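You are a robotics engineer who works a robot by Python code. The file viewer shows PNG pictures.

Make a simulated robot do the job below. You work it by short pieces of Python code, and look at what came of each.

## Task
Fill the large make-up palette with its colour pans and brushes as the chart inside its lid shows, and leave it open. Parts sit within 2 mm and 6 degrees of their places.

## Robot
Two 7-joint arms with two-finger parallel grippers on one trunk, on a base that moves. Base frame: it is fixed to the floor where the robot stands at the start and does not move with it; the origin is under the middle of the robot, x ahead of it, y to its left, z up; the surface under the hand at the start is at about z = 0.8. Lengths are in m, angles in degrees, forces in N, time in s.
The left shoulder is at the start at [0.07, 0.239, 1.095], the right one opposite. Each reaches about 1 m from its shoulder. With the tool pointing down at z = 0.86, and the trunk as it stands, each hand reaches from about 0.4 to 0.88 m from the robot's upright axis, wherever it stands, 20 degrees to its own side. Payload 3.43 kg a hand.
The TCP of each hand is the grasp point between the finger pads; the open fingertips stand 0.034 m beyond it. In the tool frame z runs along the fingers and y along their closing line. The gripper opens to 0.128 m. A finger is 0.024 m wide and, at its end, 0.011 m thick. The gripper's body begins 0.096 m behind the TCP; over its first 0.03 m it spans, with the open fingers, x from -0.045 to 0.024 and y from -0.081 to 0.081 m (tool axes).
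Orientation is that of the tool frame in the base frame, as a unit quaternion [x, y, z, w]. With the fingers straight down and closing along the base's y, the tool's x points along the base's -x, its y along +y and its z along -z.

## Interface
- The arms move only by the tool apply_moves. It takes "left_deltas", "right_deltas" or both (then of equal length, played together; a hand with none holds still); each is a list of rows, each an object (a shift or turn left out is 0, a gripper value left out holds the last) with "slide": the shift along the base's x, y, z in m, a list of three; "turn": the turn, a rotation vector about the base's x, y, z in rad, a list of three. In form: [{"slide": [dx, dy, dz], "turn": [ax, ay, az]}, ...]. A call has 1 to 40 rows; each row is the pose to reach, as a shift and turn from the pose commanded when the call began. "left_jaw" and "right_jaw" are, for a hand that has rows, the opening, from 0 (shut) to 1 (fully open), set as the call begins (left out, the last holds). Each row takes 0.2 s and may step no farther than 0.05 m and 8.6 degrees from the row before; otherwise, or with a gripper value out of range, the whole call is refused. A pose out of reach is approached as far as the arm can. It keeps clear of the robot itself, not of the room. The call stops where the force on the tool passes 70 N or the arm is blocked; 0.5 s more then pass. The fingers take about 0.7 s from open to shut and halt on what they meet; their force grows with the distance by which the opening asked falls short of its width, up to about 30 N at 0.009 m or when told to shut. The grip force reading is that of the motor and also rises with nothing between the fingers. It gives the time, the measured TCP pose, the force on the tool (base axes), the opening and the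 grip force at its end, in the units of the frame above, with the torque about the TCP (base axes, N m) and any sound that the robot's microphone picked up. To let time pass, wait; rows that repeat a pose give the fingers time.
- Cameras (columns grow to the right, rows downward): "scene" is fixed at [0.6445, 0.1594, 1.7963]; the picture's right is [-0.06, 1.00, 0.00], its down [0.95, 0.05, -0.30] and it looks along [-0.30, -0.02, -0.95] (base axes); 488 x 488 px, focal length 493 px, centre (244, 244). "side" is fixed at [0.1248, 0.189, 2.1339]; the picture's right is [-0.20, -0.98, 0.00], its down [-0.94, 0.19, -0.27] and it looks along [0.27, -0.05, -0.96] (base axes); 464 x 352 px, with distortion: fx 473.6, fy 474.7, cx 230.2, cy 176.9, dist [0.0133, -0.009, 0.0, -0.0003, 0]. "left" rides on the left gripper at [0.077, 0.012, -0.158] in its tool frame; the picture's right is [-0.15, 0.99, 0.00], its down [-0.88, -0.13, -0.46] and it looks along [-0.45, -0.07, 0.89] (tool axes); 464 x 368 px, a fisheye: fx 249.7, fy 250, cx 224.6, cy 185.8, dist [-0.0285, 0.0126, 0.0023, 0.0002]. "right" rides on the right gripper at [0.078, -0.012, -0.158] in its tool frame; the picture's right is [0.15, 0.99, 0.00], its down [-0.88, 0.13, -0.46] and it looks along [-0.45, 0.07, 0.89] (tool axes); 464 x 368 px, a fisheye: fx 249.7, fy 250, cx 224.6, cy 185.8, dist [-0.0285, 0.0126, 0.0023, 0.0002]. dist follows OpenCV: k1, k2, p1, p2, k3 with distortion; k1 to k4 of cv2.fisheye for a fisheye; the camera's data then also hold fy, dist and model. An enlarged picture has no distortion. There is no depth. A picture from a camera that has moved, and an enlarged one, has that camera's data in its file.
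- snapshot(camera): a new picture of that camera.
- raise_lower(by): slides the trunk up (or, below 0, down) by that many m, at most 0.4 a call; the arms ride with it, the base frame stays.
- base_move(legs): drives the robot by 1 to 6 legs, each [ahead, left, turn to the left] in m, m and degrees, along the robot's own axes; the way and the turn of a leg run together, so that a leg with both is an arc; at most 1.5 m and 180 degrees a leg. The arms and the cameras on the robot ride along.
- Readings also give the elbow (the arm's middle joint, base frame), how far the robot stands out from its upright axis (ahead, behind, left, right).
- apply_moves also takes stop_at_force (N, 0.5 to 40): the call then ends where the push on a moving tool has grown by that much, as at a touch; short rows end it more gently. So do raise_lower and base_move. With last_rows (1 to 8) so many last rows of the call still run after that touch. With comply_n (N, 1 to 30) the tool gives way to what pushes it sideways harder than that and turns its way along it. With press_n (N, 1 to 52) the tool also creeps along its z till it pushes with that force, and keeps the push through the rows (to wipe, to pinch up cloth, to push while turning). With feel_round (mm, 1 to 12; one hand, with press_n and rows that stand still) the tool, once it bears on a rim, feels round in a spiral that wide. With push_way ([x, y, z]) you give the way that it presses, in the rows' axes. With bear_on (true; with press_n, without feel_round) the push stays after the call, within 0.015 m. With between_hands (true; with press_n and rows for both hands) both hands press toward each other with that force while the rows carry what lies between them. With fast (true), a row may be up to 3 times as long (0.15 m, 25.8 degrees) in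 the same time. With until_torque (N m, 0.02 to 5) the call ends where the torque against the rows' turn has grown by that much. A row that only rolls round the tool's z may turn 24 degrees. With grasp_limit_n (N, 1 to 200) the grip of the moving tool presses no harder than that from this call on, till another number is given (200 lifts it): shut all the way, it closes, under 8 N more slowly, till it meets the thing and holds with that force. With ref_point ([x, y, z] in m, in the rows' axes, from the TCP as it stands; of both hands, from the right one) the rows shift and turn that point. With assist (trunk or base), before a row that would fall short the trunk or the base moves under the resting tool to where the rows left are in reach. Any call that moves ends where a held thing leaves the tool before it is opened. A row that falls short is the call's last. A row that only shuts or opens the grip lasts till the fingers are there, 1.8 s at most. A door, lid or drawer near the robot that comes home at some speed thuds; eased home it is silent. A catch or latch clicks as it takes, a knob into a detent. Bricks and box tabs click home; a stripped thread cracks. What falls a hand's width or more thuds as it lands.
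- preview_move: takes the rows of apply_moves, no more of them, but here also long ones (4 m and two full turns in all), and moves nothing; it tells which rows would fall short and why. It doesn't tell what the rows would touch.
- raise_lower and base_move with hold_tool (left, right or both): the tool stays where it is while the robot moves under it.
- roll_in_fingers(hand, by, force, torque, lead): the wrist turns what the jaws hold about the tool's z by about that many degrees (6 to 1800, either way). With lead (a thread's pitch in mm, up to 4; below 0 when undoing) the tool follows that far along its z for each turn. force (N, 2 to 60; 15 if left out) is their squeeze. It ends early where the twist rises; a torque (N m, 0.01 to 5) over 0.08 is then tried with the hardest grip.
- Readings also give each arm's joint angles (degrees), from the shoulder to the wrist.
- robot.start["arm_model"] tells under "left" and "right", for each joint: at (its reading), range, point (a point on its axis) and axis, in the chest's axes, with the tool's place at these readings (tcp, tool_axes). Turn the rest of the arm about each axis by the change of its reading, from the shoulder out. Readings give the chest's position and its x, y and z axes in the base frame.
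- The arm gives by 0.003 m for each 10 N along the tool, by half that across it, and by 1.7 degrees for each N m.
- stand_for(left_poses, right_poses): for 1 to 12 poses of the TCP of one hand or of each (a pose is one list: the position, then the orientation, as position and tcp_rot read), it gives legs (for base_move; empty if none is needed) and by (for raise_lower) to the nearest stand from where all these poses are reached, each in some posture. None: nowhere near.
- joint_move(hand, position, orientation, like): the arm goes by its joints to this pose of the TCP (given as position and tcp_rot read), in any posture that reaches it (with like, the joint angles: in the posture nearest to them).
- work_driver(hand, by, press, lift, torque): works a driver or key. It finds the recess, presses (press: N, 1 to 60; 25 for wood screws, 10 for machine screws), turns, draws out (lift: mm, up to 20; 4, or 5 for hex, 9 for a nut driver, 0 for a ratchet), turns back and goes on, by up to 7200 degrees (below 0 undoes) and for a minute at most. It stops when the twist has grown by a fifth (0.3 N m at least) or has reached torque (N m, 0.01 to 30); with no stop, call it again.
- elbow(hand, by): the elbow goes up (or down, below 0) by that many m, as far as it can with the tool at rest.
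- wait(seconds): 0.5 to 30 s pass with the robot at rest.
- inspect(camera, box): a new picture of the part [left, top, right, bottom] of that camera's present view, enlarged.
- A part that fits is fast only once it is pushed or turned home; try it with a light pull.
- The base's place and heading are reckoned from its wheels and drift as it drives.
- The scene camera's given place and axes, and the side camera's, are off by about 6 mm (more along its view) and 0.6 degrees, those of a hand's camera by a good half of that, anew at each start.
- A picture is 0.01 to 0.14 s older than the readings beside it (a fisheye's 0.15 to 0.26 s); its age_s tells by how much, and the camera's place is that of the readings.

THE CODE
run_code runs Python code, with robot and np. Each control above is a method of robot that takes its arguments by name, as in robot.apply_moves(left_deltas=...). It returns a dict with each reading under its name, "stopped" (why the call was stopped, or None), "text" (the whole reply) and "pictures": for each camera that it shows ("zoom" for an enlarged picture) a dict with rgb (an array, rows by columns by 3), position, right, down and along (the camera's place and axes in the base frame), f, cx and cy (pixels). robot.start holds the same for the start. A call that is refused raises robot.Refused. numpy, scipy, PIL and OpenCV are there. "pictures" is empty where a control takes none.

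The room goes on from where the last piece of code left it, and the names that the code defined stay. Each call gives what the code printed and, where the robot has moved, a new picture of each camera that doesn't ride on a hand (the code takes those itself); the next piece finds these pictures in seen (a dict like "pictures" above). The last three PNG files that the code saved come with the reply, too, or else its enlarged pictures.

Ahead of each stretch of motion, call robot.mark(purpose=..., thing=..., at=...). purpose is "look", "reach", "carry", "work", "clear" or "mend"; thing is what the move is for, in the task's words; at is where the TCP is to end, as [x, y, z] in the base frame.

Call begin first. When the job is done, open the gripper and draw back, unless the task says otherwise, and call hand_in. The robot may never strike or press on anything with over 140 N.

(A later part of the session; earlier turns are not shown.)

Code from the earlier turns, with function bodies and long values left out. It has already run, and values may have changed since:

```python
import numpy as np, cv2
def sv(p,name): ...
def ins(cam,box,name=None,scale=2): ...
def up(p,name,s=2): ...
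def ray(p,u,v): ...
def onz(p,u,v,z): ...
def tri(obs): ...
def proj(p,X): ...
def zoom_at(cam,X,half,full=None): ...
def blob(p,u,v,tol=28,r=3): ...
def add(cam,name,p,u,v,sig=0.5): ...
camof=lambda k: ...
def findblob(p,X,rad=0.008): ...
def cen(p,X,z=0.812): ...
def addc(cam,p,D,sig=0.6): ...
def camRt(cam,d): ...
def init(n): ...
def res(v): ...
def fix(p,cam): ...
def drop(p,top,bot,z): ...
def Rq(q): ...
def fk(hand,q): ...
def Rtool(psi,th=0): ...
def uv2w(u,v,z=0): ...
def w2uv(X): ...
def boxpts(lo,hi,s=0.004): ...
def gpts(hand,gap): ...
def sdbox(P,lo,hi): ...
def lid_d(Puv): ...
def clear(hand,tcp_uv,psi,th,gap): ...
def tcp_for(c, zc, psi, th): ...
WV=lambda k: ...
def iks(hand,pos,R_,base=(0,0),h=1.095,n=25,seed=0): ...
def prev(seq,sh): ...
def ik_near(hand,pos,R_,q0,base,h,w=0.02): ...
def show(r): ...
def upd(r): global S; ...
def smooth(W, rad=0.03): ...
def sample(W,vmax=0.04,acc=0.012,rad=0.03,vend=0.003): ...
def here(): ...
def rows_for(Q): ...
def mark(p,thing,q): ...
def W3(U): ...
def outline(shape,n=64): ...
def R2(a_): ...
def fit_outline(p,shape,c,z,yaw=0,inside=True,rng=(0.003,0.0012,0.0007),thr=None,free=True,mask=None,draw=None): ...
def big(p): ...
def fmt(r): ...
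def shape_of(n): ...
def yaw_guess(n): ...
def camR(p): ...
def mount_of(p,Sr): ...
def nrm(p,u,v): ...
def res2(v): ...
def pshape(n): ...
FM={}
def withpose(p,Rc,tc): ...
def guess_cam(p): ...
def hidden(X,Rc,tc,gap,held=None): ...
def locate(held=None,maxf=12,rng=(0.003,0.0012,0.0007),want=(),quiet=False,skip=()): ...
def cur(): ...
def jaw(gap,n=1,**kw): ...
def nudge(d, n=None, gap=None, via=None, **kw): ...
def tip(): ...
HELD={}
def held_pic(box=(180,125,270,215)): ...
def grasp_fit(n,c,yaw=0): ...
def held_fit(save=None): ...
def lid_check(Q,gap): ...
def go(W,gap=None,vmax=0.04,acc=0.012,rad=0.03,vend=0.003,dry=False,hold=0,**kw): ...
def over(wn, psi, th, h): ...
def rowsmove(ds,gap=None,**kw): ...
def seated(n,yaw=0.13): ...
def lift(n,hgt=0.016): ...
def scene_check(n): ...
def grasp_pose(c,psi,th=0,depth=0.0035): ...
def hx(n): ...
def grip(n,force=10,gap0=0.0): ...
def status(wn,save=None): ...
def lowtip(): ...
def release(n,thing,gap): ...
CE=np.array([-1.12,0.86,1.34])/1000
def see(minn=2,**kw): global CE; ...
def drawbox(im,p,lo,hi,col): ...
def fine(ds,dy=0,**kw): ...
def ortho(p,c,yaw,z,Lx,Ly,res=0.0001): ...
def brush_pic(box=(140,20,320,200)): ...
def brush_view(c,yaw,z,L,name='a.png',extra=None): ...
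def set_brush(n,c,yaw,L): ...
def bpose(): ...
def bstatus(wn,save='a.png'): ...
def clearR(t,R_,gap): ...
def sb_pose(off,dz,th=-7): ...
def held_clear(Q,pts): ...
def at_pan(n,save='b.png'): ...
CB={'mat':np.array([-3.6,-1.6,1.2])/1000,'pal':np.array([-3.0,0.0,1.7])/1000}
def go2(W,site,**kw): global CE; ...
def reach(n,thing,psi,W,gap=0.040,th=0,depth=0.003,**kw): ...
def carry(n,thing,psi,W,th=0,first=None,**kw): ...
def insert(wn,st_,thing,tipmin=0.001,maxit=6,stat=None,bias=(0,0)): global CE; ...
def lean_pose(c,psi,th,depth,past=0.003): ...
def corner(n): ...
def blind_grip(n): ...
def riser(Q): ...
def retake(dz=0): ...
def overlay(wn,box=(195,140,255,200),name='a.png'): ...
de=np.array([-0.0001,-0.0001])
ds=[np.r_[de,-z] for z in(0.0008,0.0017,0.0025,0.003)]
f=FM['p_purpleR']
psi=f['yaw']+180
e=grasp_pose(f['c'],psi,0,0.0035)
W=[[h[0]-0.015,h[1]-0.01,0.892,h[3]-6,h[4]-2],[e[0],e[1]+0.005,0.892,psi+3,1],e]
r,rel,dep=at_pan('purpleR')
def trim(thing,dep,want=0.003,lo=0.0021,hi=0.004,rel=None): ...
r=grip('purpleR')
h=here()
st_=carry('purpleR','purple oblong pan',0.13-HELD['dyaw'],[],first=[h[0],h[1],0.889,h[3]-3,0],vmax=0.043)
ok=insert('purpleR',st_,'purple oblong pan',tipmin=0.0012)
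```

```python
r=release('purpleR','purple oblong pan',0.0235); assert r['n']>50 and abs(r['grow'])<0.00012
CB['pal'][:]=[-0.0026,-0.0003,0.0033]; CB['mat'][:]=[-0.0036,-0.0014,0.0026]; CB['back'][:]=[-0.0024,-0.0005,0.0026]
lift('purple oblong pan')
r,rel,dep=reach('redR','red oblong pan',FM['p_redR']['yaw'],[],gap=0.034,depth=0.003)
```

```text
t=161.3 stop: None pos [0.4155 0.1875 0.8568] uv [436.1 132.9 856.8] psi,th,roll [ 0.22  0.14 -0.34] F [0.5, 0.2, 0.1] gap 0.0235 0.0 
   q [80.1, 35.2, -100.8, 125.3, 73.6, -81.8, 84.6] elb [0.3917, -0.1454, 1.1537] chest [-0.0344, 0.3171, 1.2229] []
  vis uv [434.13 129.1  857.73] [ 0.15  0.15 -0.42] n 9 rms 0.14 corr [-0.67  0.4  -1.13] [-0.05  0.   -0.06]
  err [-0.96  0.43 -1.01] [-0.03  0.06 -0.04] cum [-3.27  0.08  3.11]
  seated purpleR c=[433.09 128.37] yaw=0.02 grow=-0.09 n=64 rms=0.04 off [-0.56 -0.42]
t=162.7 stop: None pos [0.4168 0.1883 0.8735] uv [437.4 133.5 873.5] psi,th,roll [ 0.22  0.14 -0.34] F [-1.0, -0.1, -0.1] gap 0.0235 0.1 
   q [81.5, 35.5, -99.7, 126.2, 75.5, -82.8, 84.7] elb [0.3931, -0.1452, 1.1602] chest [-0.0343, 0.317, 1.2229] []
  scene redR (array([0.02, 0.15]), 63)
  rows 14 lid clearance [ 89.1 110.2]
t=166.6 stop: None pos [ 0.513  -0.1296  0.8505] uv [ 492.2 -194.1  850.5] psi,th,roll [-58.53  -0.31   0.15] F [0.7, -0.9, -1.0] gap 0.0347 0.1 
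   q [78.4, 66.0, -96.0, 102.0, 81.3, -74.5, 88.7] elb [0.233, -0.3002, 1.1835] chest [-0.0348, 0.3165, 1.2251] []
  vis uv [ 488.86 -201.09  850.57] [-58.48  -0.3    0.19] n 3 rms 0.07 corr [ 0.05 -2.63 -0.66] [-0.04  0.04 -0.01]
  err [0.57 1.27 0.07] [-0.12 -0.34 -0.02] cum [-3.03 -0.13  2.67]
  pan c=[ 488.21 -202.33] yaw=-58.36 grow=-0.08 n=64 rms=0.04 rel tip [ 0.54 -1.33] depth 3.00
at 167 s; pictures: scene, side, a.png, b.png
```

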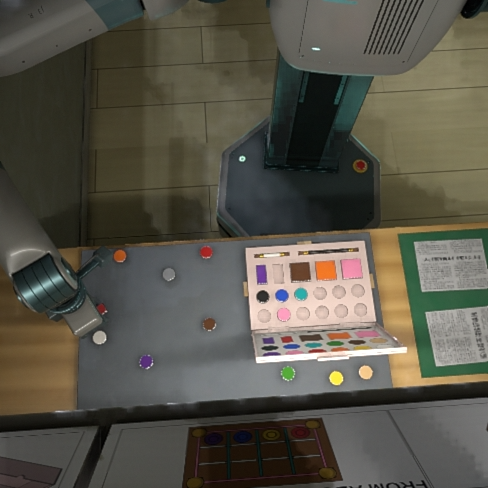

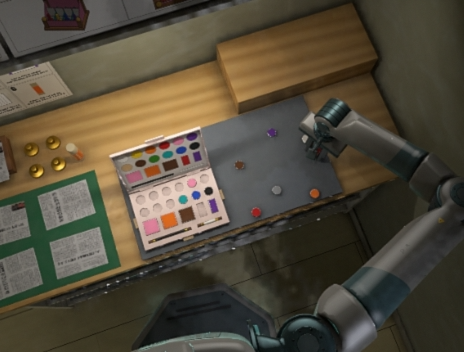

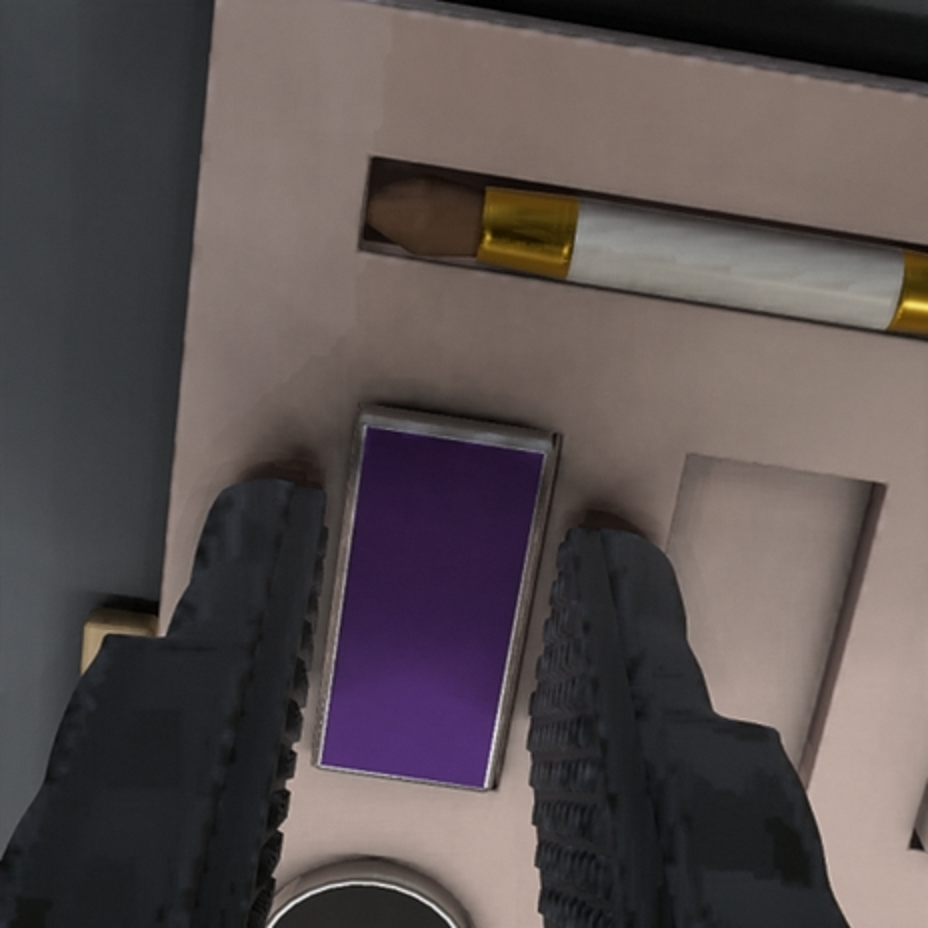

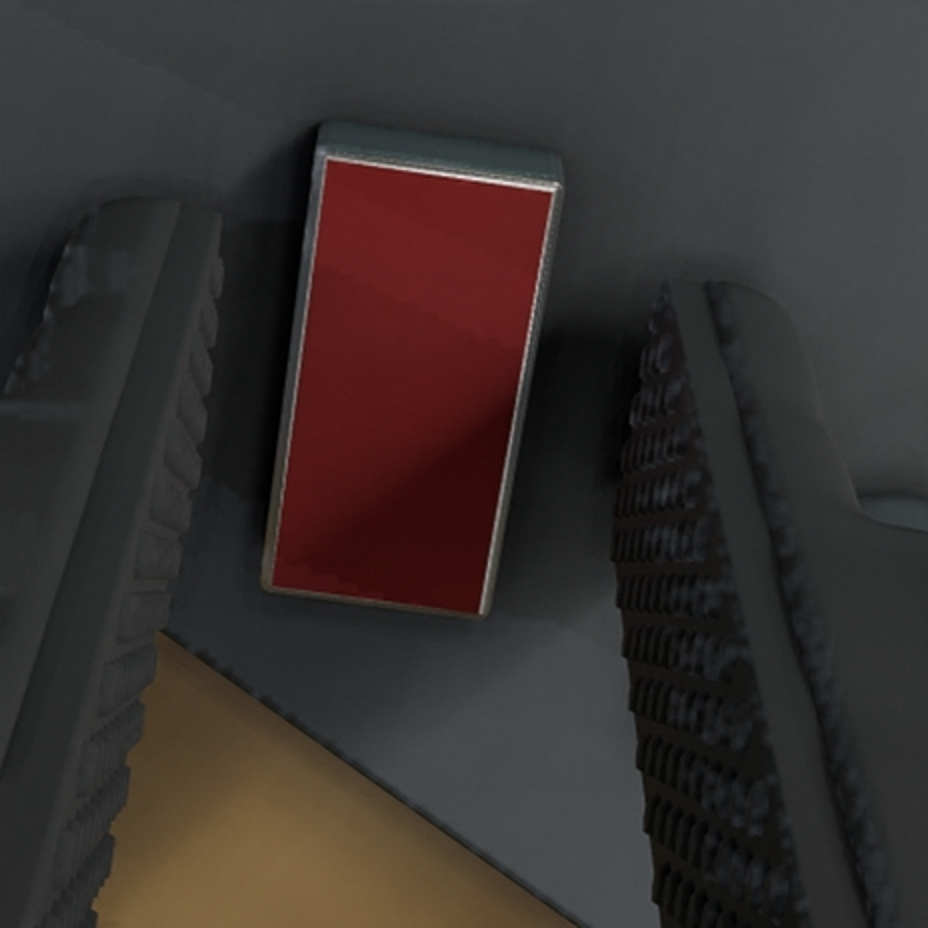

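```python
r=grip('redR'); print('depth',(0.034-HELD['T'][2])*1000)
st_=carry('redR','red oblong pan',0.13-HELD['dyaw'],[])
ok=insert('redR',st_,'red oblong pan',tipmin=0.002); print(ok)
```

```text
t=168.4 stop: None pos [ 0.5133 -0.1294  0.8504] uv [ 492.5 -193.9  850.4] psi,th,roll [-58.53  -0.1    0.05] F [0.0, -0.6, 0.2] gap 0.0193 8.6 
   q [78.4, 65.8, -95.9, 101.7, 81.6, -74.7, 88.5] elb [0.2336, -0.3004, 1.1795] chest [-0.0348, 0.3165, 1.2251] []
  vis uv [ 489.13 -200.33  850.44] [-58.5    0.03  -0.02] n 2 rms 0.01 corr [-0.73 -1.69 -0.38] [-0.   0.  -0.1]
  err [ 0.27  0.75 -0.13] [ 0.13  0.37 -0.02] cum [-2.76  0.63  2.54]
  held c=[ 489.93 -201.81] yaw=-58.41 grow=-0.09 n=62 rms=0.04 tool [-1.69 -0.08 30.94] dyaw 0.09
depth 3.063635821657071
  rows 16 lid clearance [ 85.2 102.8]
t=172.4 stop: None pos [0.4099 0.2225 0.8636] uv [435.  168.3 863.6] psi,th,roll [-0.01 -0.24  0.21] F [0.1, 0.8, -0.6] gap 0.0193 8.9 
   q [80.1, 30.9, -99.9, 125.3, 73.9, -82.5, 88.9] elb [0.409, -0.1136, 1.1557] chest [-0.0349, 0.3173, 1.2229] []
  vis uv [431.95 164.43 864.33] [-0.12 -0.14  0.23] n 7 rms 0.12 corr [1.36 1.45 0.52] [-0.07 -0.03 -0.11]
  err [0.06 1.58 0.49] [ 0.25 -0.11 -0.16] cum [-2.54  1.28  3.79]
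  held c=[433.71 164.45] yaw=-0.02 grow=-0.07 n=64 rms=0.03 shift in hand [-0.   -0.03] bottom over tray 2.70
  >> to well [-0.14 -1.67] yaw 0.15 bottom 2.70
  move [-0.12 -1.14 -5.35] stop F [0.0, 1.8, -0.7] gap 0.0193
  vis uv [431.65 162.42 860.67] [-0.09 -0.09  0.24] n 7 rms 0.12 corr [ 0.65 -1.1  -1.69] [-0.06 -0.04 -0.18]
  err [-0.18 -0.87 -0.86] [0.   0.05 0.03] cum [-2.71  0.41  2.94]
  held c=[433.41 162.45] yaw=-0.05 grow=-0.07 n=64 rms=0.03 shift in hand [ 0.01 -0.01] bottom over tray -0.96
  >> to well [0.17 0.32] yaw 0.18 bottom -0.96
  move [ 0.07  0.13 -1.96]  F [1.2, 0.3, -0.2] gap 0.0193
  vis uv [431.51 162.43 861.18] [-0.11 -0.16  0.25] n 7 rms 0.11 corr [-0.55  0.64  1.44] [-0.04 -0.04 -0.19]
  err [-0.21 -0.11  2.46] [ 0.02 -0.07 -0.02] cum [-2.92  0.29  5.76]
  held c=[433.31 162.48] yaw=-0.06 grow=-0.07 n=64 rms=0.03 shift in hand [ 0.02 -0.01] bottom over tray -0.45
  >> to well [0.27 0.3 ] yaw 0.19 bottom -0.45
  move [ 0.31  0.34 -1.7 ]  F [-1.7, 2.1, 1.4] gap 0.0193
  vis uv [431.96 162.3  859.07] [-0.08 -0.12  0.3 ] n 7 rms 0.12 corr [ 0.18 -0.65  0.01] [-0.11 -0.02 -0.26]
  err [ 0.15 -0.48 -0.4 ] [0.04 0.04 0.03] cum [-2.77 -0.18  5.36]
  held c=[433.74 162.37] yaw=-0.02 grow=-0.07 n=64 rms=0.04 shift in hand [ 0.01 -0.01] bottom over tray -2.56
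  >> to well [-0.16  0.41] yaw 0.15 bottom -2.56
  IN, bottom -2.56 tip 2.35
True
at 176 s; pictures: scene, side, a.png
```

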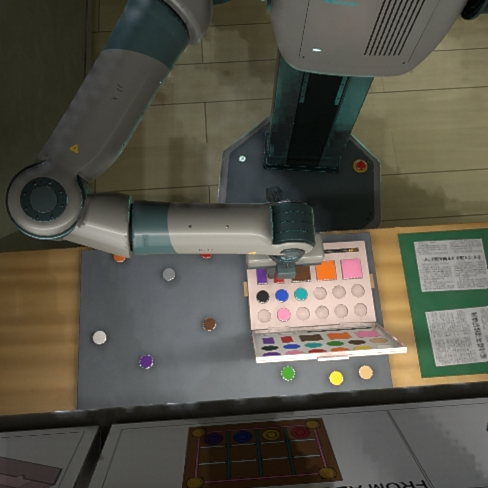

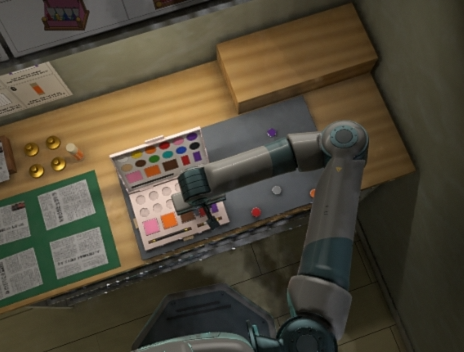

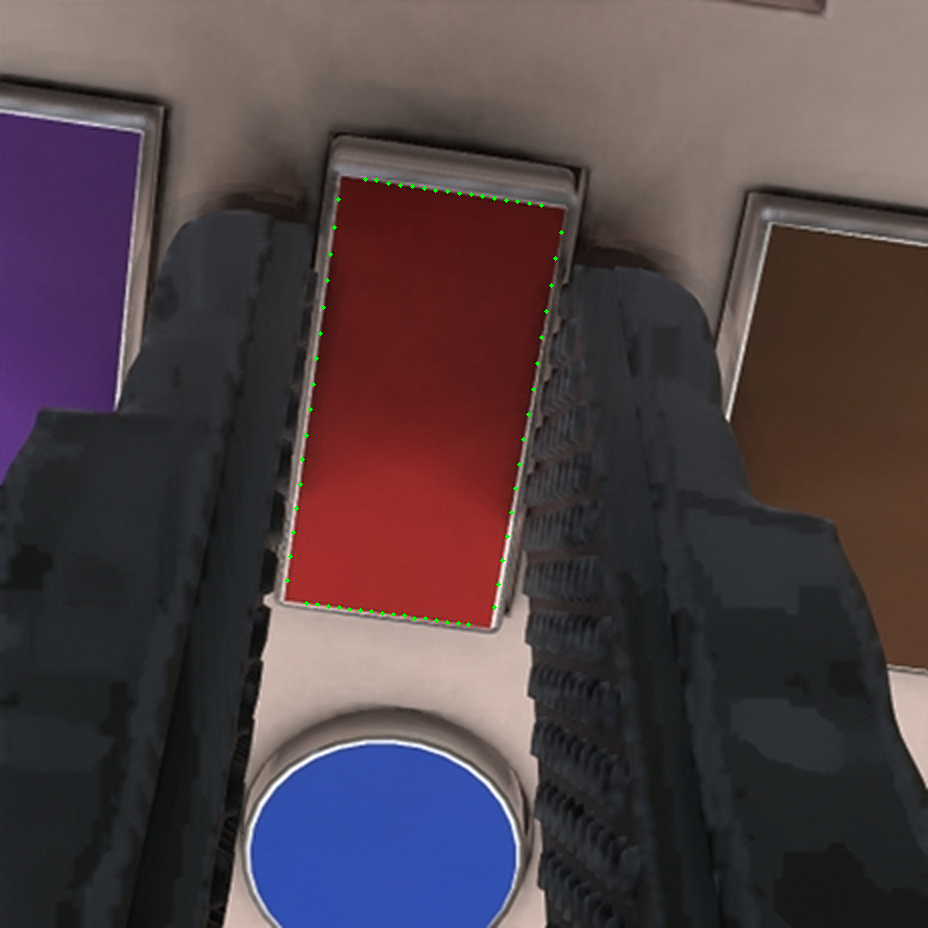

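```python
import inspect as _i
def insert(wn,st_,thing,tipmin=0.001,maxit=6,stat=None,bias=(0,0)):
    global CE
    stat=stat or status; d,dy,b=st_; hist=[CB['pal'][:2].copy()]
    for it in range(maxit+1):
        goal=max(min(b-(lowtip()-tipmin),-0.002),-0.0033)
        if b<-0.001 and b<goal+0.0012: print('  IN, bottom %.2f tip %.2f'%(b*1000,lowtip()*1000)); return True
        if it==maxit: return False
        d=d+np.array(bias); dy=dy if abs(dy)>0.3 else 0; e=np.linalg.norm(d); hist+= [CE[:2].copy()]*3
        de=d+np.clip(CE[:2]-np.mean(hist,0),-0.001,0.001); zc=np.clip(0.6*(CE[2]-CB['pal'][2]),-0.0012,0.0006)
        if b<-0.0006:
            D=np.r_[0.4*d,goal-b+min(zc,0)]; n=max(2,int(np.ceil(abs(D[2])/0.0012))); ds=[D*(i+1)/n for i in range(n)]; kw=dict(stop_at_force=5)
        elif b<0.0003:
            dz=max(goal-b,-0.0017)+min(zc,0)*0.6; ds=[np.r_[d*0.6,dz*0.2],np.r_[d*1.1,dz*0.5],np.r_[d*1.15,dz]]; kw=dict(stop_at_force=6)
        elif e>0.0019:
            D=np.r_[de,min(0.0014-b+zc,0)]; ds=[D*s for s in(0.45,0.85,0.97,1)]; kw={}
        else:
            dz=goal-b+zc; ds=[np.r_[de*0.7,-max(b-0.0018,0)*0.5],np.r_[de,-max(b-0.0018,0)]] if e>0.0004 else []
            z0=ds[-1][2] if ds else 0; n=max(2,int(np.ceil(abs(dz-z0)/0.0012)))
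            ds+=[np.r_[de,z0+(dz-z0)*(i+1)/n] for i in range(n)]; kw=dict(stop_at_force=4)
        mark('carry',thing,here()[:3]+ds[-1]); r=fine(ds,dy,**kw)
        d,dy,b=stat(wn,'a.png')
        if r['stopped']: CE[2]=CB['pal'][2]-0.0017
CE[2]-=0.0019; CB['mat'][:2]=[-0.0033,-0.0007]; CB['pal'][:2]=[-0.0025,0.0002]
r=release('redR','red oblong pan',0.0229); assert r['n']>50 and abs(r['grow'])<0.00013
lift('red oblong pan')
r,rel,dep=reach('purple','purple round pan',0,[[0.48,0.0,0.897,0,0]])
```

```text
t=176.3 stop: None pos [0.4089 0.2203 0.858 ] uv [433.7 166.2 858. ] psi,th,roll [ 0.22 -0.11 -0.12] F [0.2, -0.1, -0.1] gap 0.0226 0.4 
   q [79.6, 31.0, -100.3, 124.9, 73.4, -82.5, 88.5] elb [0.409, -0.1147, 1.1488] chest [-0.0348, 0.3175, 1.2229] []
  vis uv [432.22 161.34 857.66] [-0.01  0.03 -0.06] n 7 rms 0.11 corr [ 0.73  0.84 -0.32] [ 0.01 -0.04 -0.13]
  err [ 0.25 -0.96 -1.42] [-0.37  0.11  0.07] cum [-2.52 -1.14  2.04]
  seated redR c=[433.66 162.47] yaw=0.09 grow=-0.09 n=64 rms=0.04 off [ 0.09 -0.31]
t=177.5 stop: None pos [0.4087 0.2201 0.8739] uv [433.5 166.1 873.9] psi,th,roll [ 0.22 -0.1  -0.24] F [-0.5, -0.3, 0.2] gap 0.0227 0.1 
   q [80.9, 31.1, -99.2, 125.9, 75.2, -83.5, 88.9] elb [0.4088, -0.1152, 1.158] chest [-0.0349, 0.3173, 1.2229] []
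  scene purple (array([-0.02,  0.12]), 64)
  rows 14 lid clearance [76.8 95.9]
t=181.1 stop: None pos [ 0.6008 -0.023   0.8504] uv [592.9 -99.6 850.4] psi,th,roll [ 0.11 -0.35  0.09] F [0.0, 0.4, 0.7] gap 0.0404 0.0 
   q [82.3, 48.8, -98.4, 90.7, 84.3, -75.4, 35.7] elb [0.3352, -0.2224, 1.174] chest [-0.0346, 0.3176, 1.22] []
  vis uv [ 589.75 -106.74  849.9 ] [ 0.13 -0.24  0.1 ] n 3 rms 0.05 corr [-0.89 -2.64 -0.31] [-0.01 -0.01  0.03]
  err [ 0.95 -2.38 -0.6 ] [ 0.13 -0.22  0.13] cum [-2.35 -3.08  2.  ]
  pan c=[ 588.67 -104.43] yaw=0.00 grow=-0.03 n=64 rms=0.03 rel tip [-1.22  2.25] depth 3.65
at 181 s; pictures: scene, side, a.png, b.png
```

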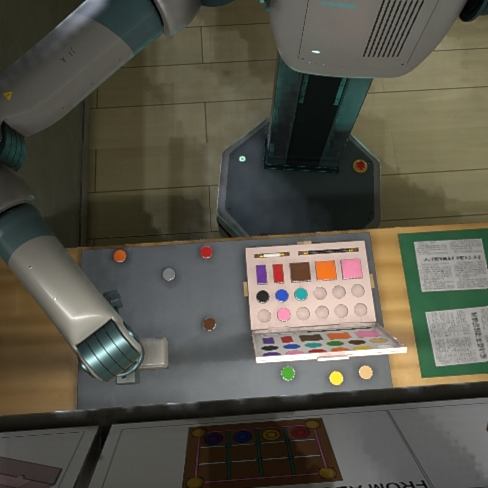

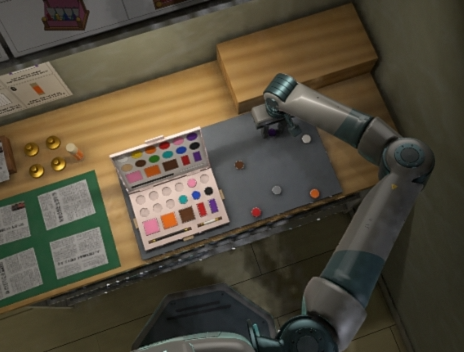

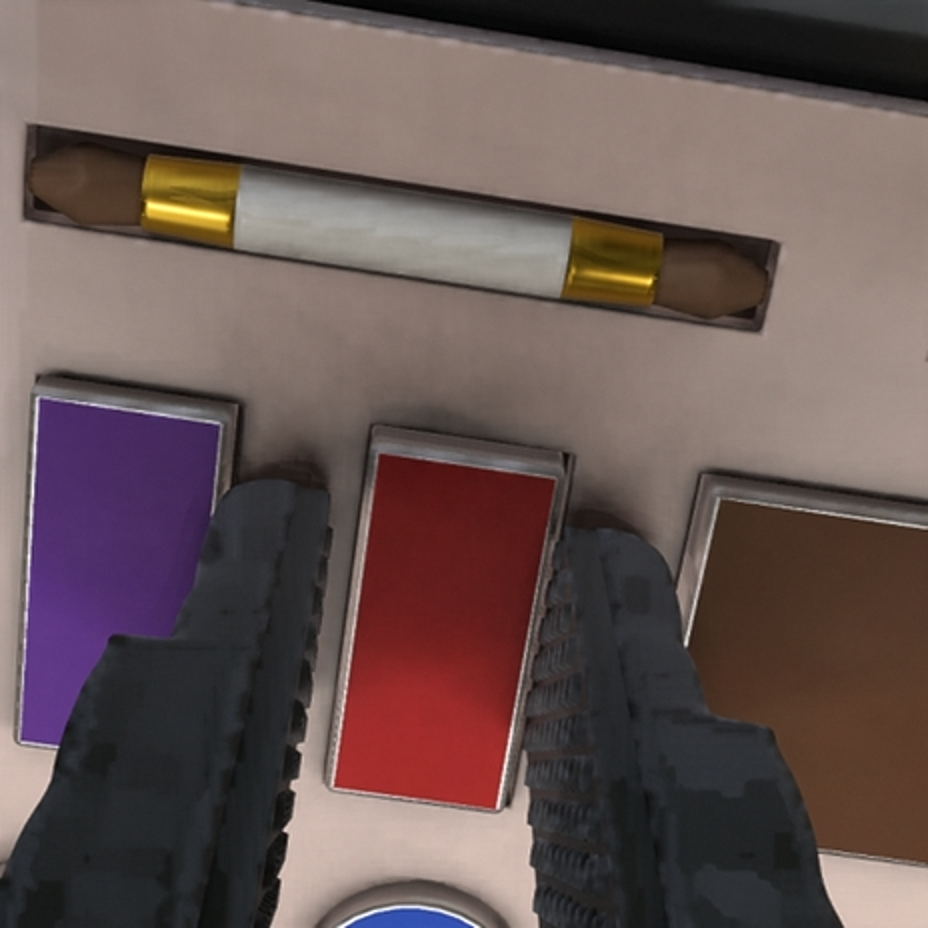

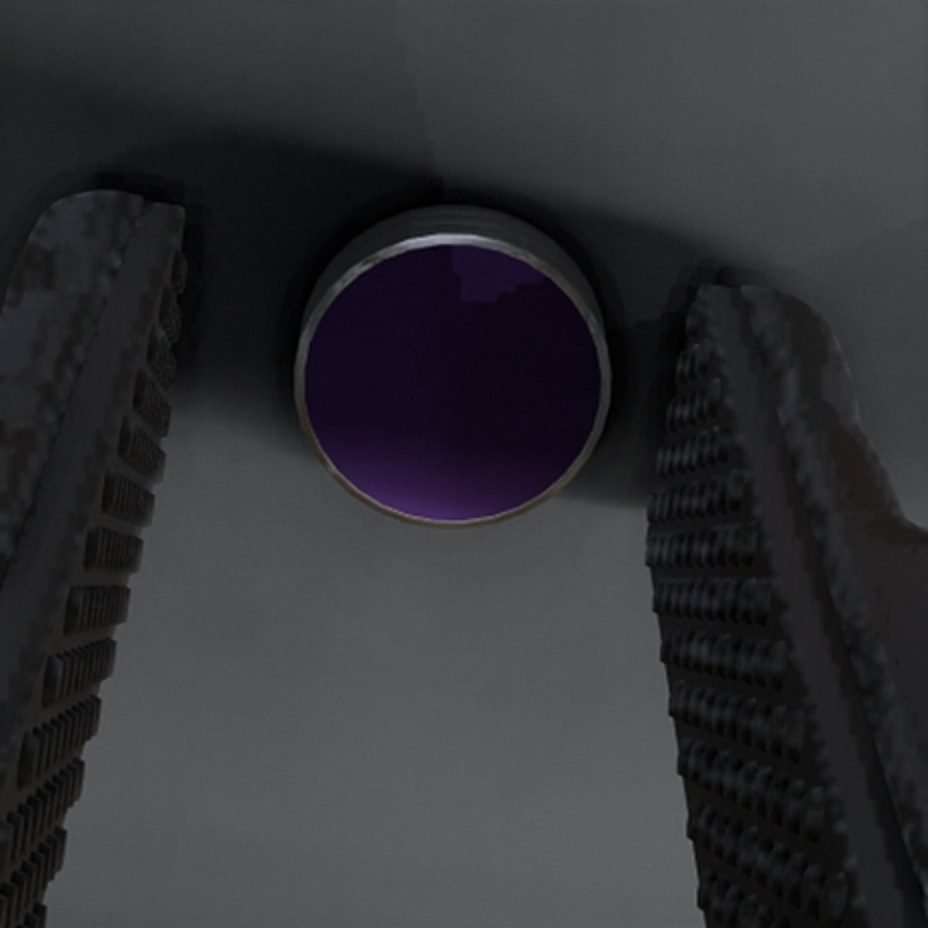

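```python
r=grip('purple'); print('depth',(0.034-HELD['T'][2])*1000)
st_=carry('purple','purple round pan',0,[[0.515,0.02,0.893,0,0]])
ok=insert('purple',st_,'purple round pan',tipmin=0.003,bias=(0,-0.0001)); print(ok); overlay('purple',name='b.png')
```

```text
t=182.8 stop: None pos [ 0.6006 -0.0228  0.8506] uv [592.8 -99.4 850.6] psi,th,roll [ 0.11 -0.01  0.11] F [0.2, 0.0, -0.3] gap 0.025 8.1 
   q [82.3, 48.6, -98.4, 90.6, 84.5, -75.7, 35.6] elb [0.3353, -0.2246, 1.1756] chest [-0.0345, 0.3176, 1.22] []
  vis uv [ 589.61 -105.41  850.13] [ 0.11 -0.02 -0.03] n 2 rms 0.00 corr [-0.95 -0.59 -1.25] [-0.  0. -0.]
  err [-0.15  1.32  0.23] [-0.16  0.2  -0.02] cum [-2.49 -1.76  2.23]
  held c=[ 588.72 -105.6 ] yaw=-0.01 grow=-0.01 n=64 rms=0.04 tool [ 0.9  -0.17 30.63] dyaw -0.12
depth 3.3707036866232576
  rows 13 lid clearance [13.3 32.8]
t=186.2 stop: None pos [0.5008 0.1992 0.8614] uv [522.2 133.6 861.4] psi,th,roll [-0.01 -0.12  0.11] F [0.7, 0.1, 0.1] gap 0.025 8.8 
   q [81.6, 32.4, -98.4, 111.0, 78.2, -80.3, 72.8] elb [0.4061, -0.1249, 1.1624] chest [-0.0349, 0.3166, 1.2211] []
  vis uv [518.67 128.28 862.22] [-0.  -0.2  0. ] n 12 rms 0.15 corr [ 0.6  -0.17 -0.91] [-0.06 -0.04 -0.  ]
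  err [ 0.9   0.19 -1.31] [ 0.03 -0.2  -0.  ] cum [-1.6   0.39  1.99]
  held c=[517.91 128.13] yaw=-0.12 grow=-0.01 n=64 rms=0.05 shift in hand [0.03 0.02] bottom over tray 0.89
  >> to well [-1.03 -0.21] yaw 0.00 bottom 0.89
  move [-0.81 -0.26 -3.67]  F [0.8, 3.5, 2.5] gap 0.025
  vis uv [517.38 127.73 859.84] [ 0.03 -0.2   0.03] n 12 rms 0.11 corr [ 0.35  0.04 -0.17] [-0.13 -0.02 -0.09]
  err [-0.48 -0.29  1.3 ] [ 0.03 -0.    0.03] cum [-2.09  0.1   3.29]
  held c=[516.81 127.62] yaw=-0.06 grow=-0.36 n=34 rms=0.15 shift in hand [0.22 0.05] bottom over tray -1.49
  >> to well [0.07 0.29] yaw 0.00 bottom -1.49
  IN, bottom -1.49 tip 3.10
True
at 188 s; pictures: scene, side, a.png, b.png
```

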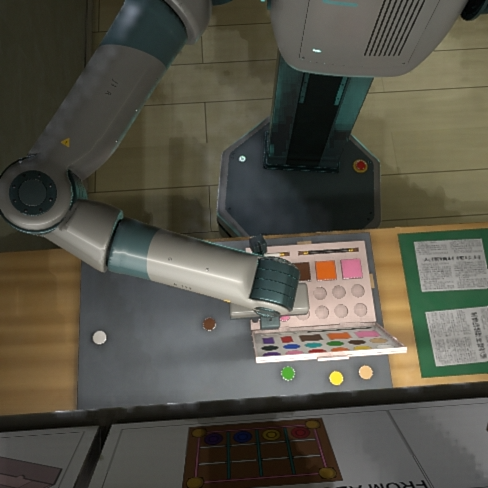

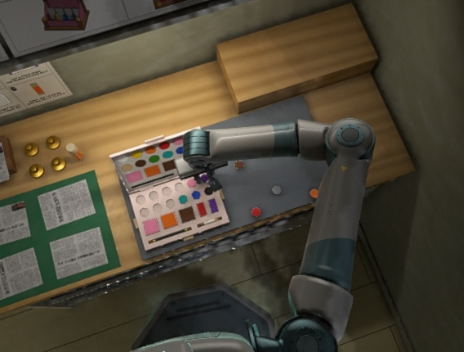

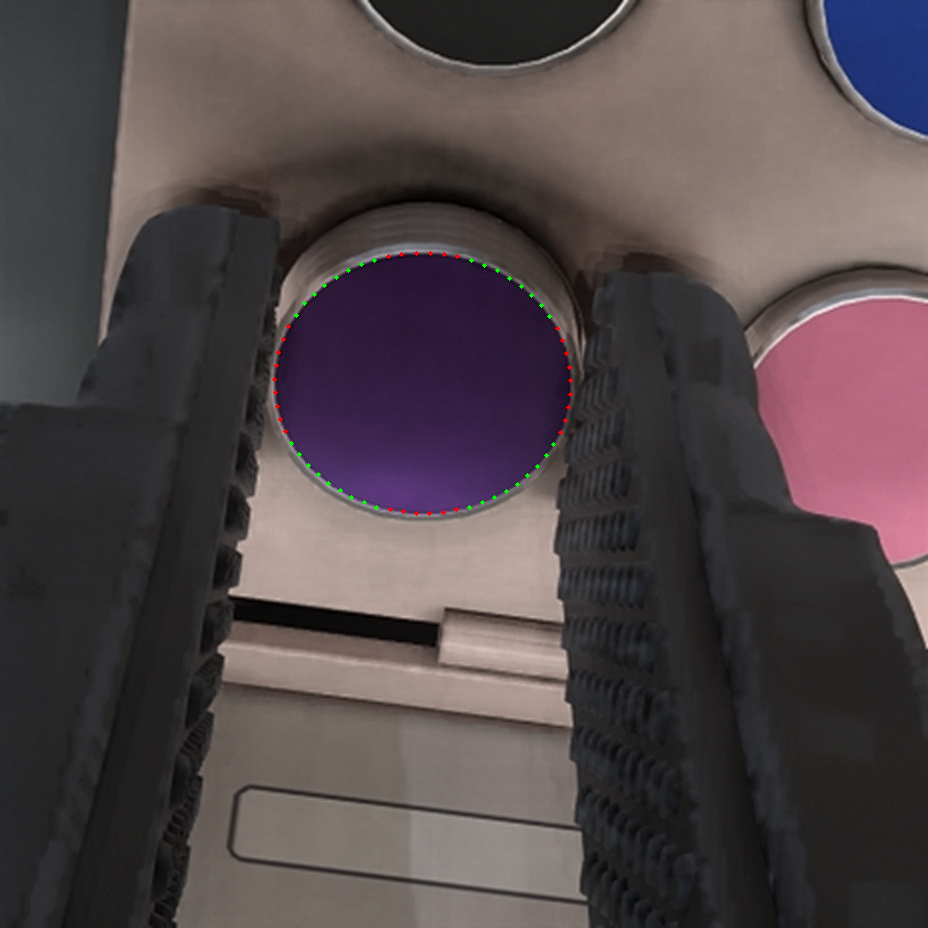

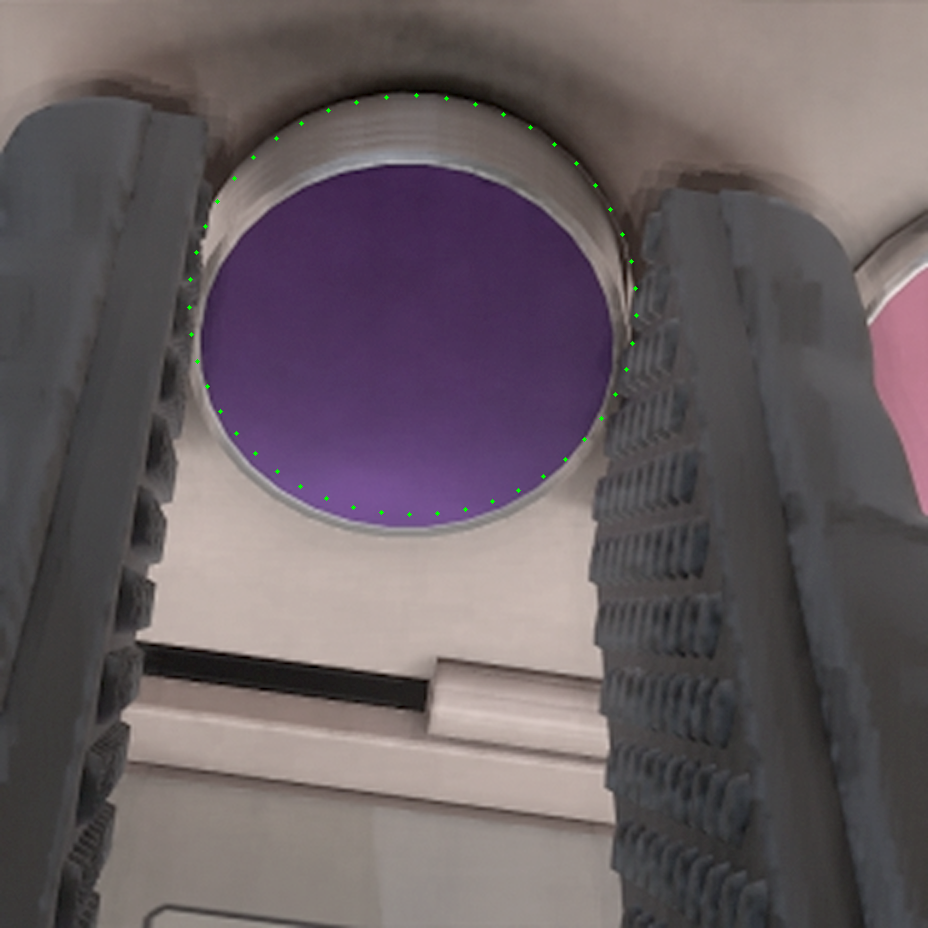

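```python
dv=np.array([0.0011,0.0006]); ds=[np.r_[dv*0.6,0.0002],np.r_[dv,0],np.r_[dv,-0.0003]]
mark('mend','purple round pan',here()[:3]+ds[-1]); fine(ds,stop_at_force=6); st_=status('purple'); overlay('purple'); print(lowtip()*1000)
```

```text
move [ 1.1  0.6 -0.3]  F [0.9, -0.2, 3.0] gap 0.025
  vis uv [517.7  127.69 859.22] [-0.01 -0.21  0.03] n 12 rms 0.17 corr [-0.15 -0.92 -0.16] [-0.03 -0.03 -0.03]
  err [-0.79 -0.63 -0.33] [ 0.   -0.01 -0.04] cum [-2.87 -0.53  2.96]
  held c=[517.32 127.67] yaw=-0.16 grow=-0.75 n=19 rms=0.15 shift in hand [0.41 0.13] bottom over tray -2.12
  >> to well [-0.44  0.25] yaw 0.00 bottom -2.12
2.4716266643739493
at 189 s; pictures: scene, side, a.png
```

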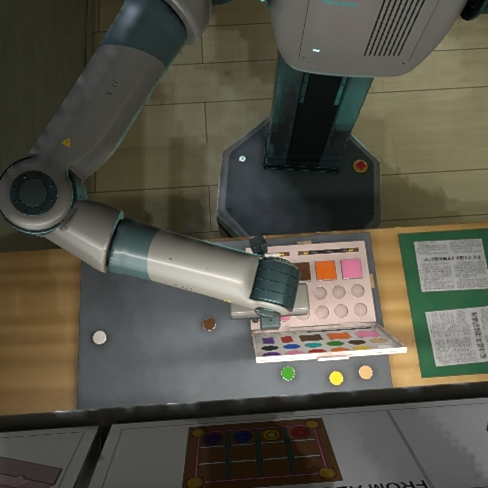

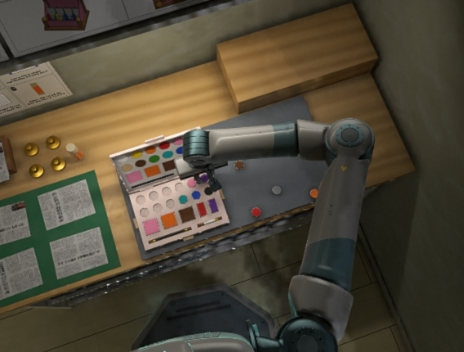

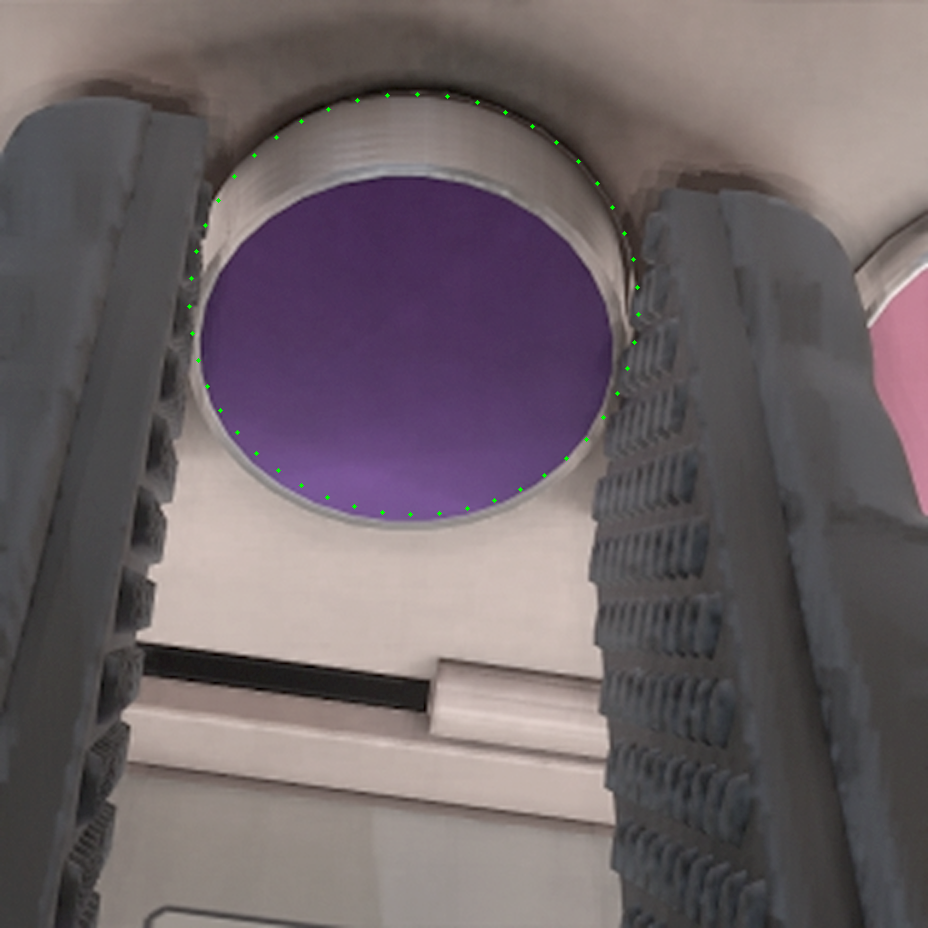

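```python
ds=[np.array(x)/1000 for x in([0,0,1.4],[0.3,0.1,2.3],[0.8,0.2,2.3],[0.9,0.2,2.3])]
mark('mend','purple round pan',here()[:3]+ds[-1]); fine(ds); st_=status('purple'); overlay('purple'); print(lowtip()*1000)
```

```text
move [0.9 0.2 2.3]  F [-2.1, 0.0, 0.7] gap 0.025
  vis uv [518.66 128.02 861.19] [ 0.01 -0.08 -0.02] n 12 rms 0.20 corr [-0.57 -0.78 -0.06] [-0.02 -0.04  0.03]
  err [ 0.07  0.13 -0.32] [-0.07  0.12  0.02] cum [-2.81 -0.4   2.64]
  held c=[518.17 127.9 ] yaw=-0.14 grow=-0.55 n=22 rms=0.15 shift in hand [0.36 0.07] bottom over tray -0.14
  >> to well [-1.29  0.01] yaw 0.00 bottom -0.14
4.4763545389552295
at 190 s; pictures: scene, side, a.png
```

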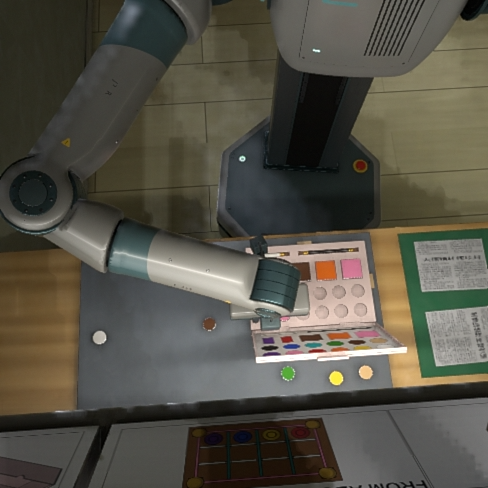

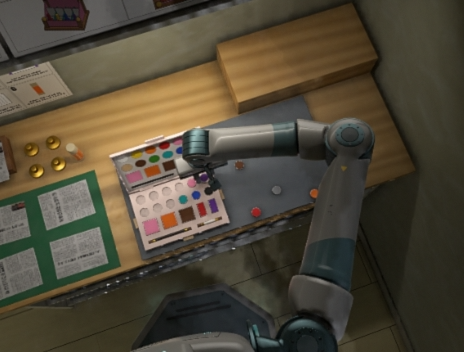

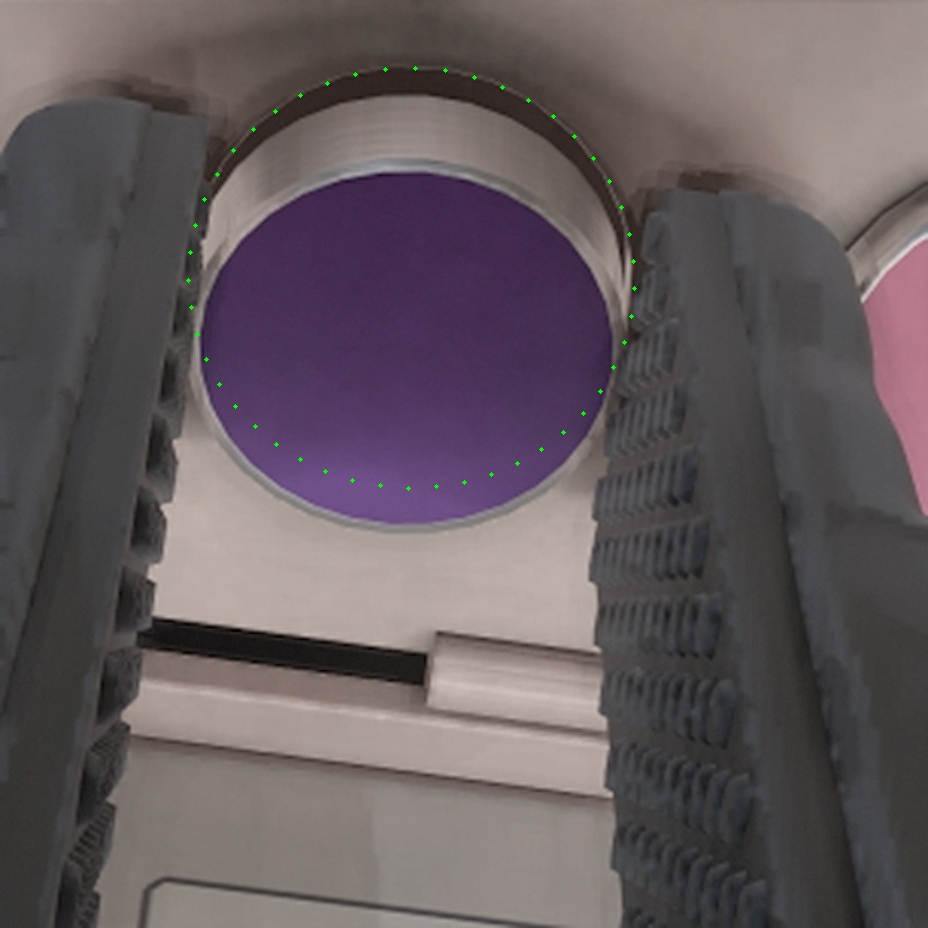

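```python
ds=[np.array(x)/1000 for x in([0,0,-0.7],[0,0,-1.4],[0,0,-1.7])]
mark('mend','purple round pan',here()[:3]+ds[-1]); fine(ds,stop_at_force=5); st_=status('purple'); overlay('purple'); print(lowtip()*1000)
```

```text
move [ 0.   0.  -1.7]  F [-1.0, -0.6, 0.3] gap 0.025
  vis uv [518.54 128.13 859.84] [ 0.01 -0.12  0.  ] n 12 rms 0.16 corr [ 1.16  0.44 -0.05] [-0.1  -0.04 -0.07]
  err [-0.13  0.11  0.35] [ 0.03 -0.03  0.  ] cum [-2.93 -0.29  2.98]
  held c=[518.1  128.01] yaw=-0.13 grow=-0.57 n=23 rms=0.15 shift in hand [0.39 0.05] bottom over tray -1.49
  >> to well [-1.22 -0.1 ] yaw 0.00 bottom -1.49
3.114922655304664
at 191 s; pictures: scene, side, a.png
```

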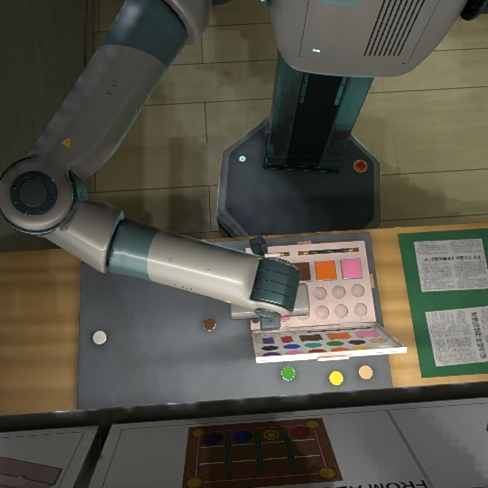

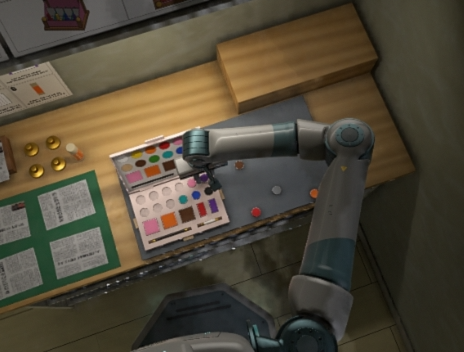

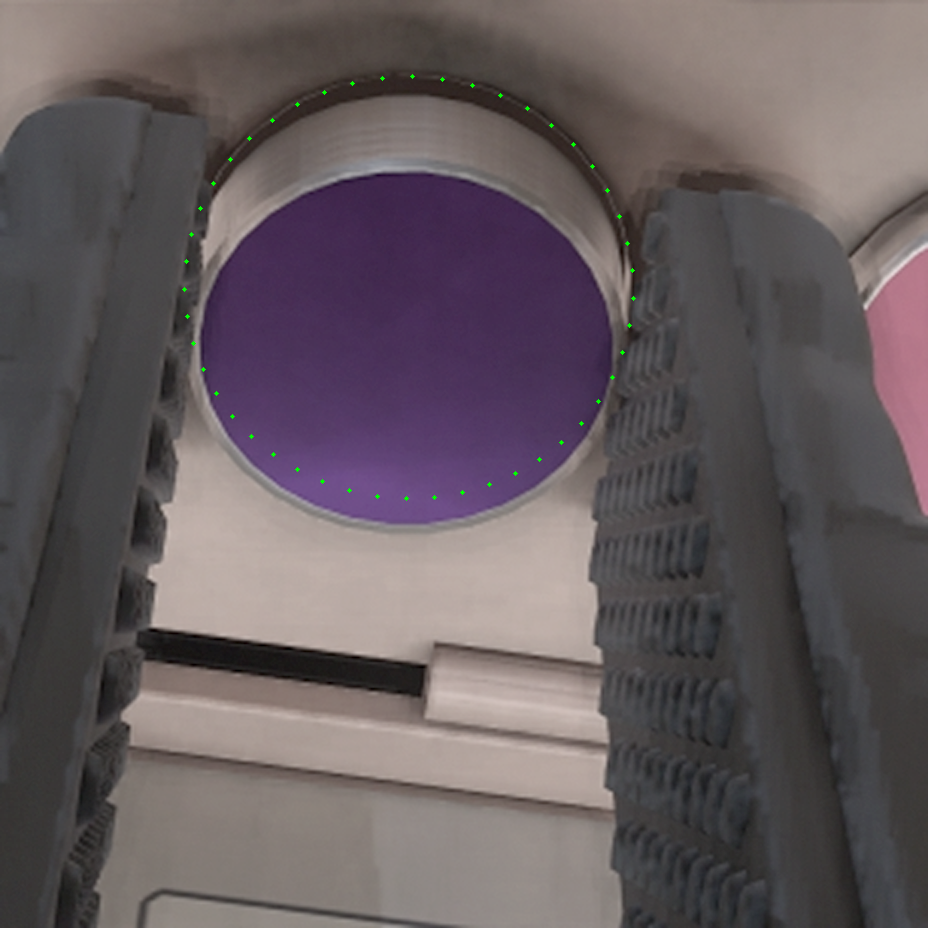

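```python
r=release('purple','purple round pan',0.0285)
```

```text
t=191.4 stop: None pos [0.4995 0.1961 0.8585] uv [520.5 130.6 858.5] psi,th,roll [-0.01  0.    0.  ] F [0.3, 0.0, -0.4] gap 0.0292 0.0 
   q [81.2, 32.3, -98.5, 110.7, 77.9, -80.3, 72.6] elb [0.4041, -0.125, 1.1586] chest [-0.0348, 0.3167, 1.2211] []
  vis uv [518.48 127.36 858.35] [-0.01 -0.08 -0.09] n 12 rms 0.16 corr [ 0.27 -0.57 -0.35] [-0.   -0.03 -0.08]
  err [-0.06 -0.77 -1.49] [-0.09  0.03 -0.02] cum [-2.99 -1.06  1.49]
  seated purple c=[516.4  127.75] yaw=0.17 grow=-0.04 n=64 rms=0.03 off [-0.48 -0.16]
at 191 s; pictures: scene, side, a.png
```

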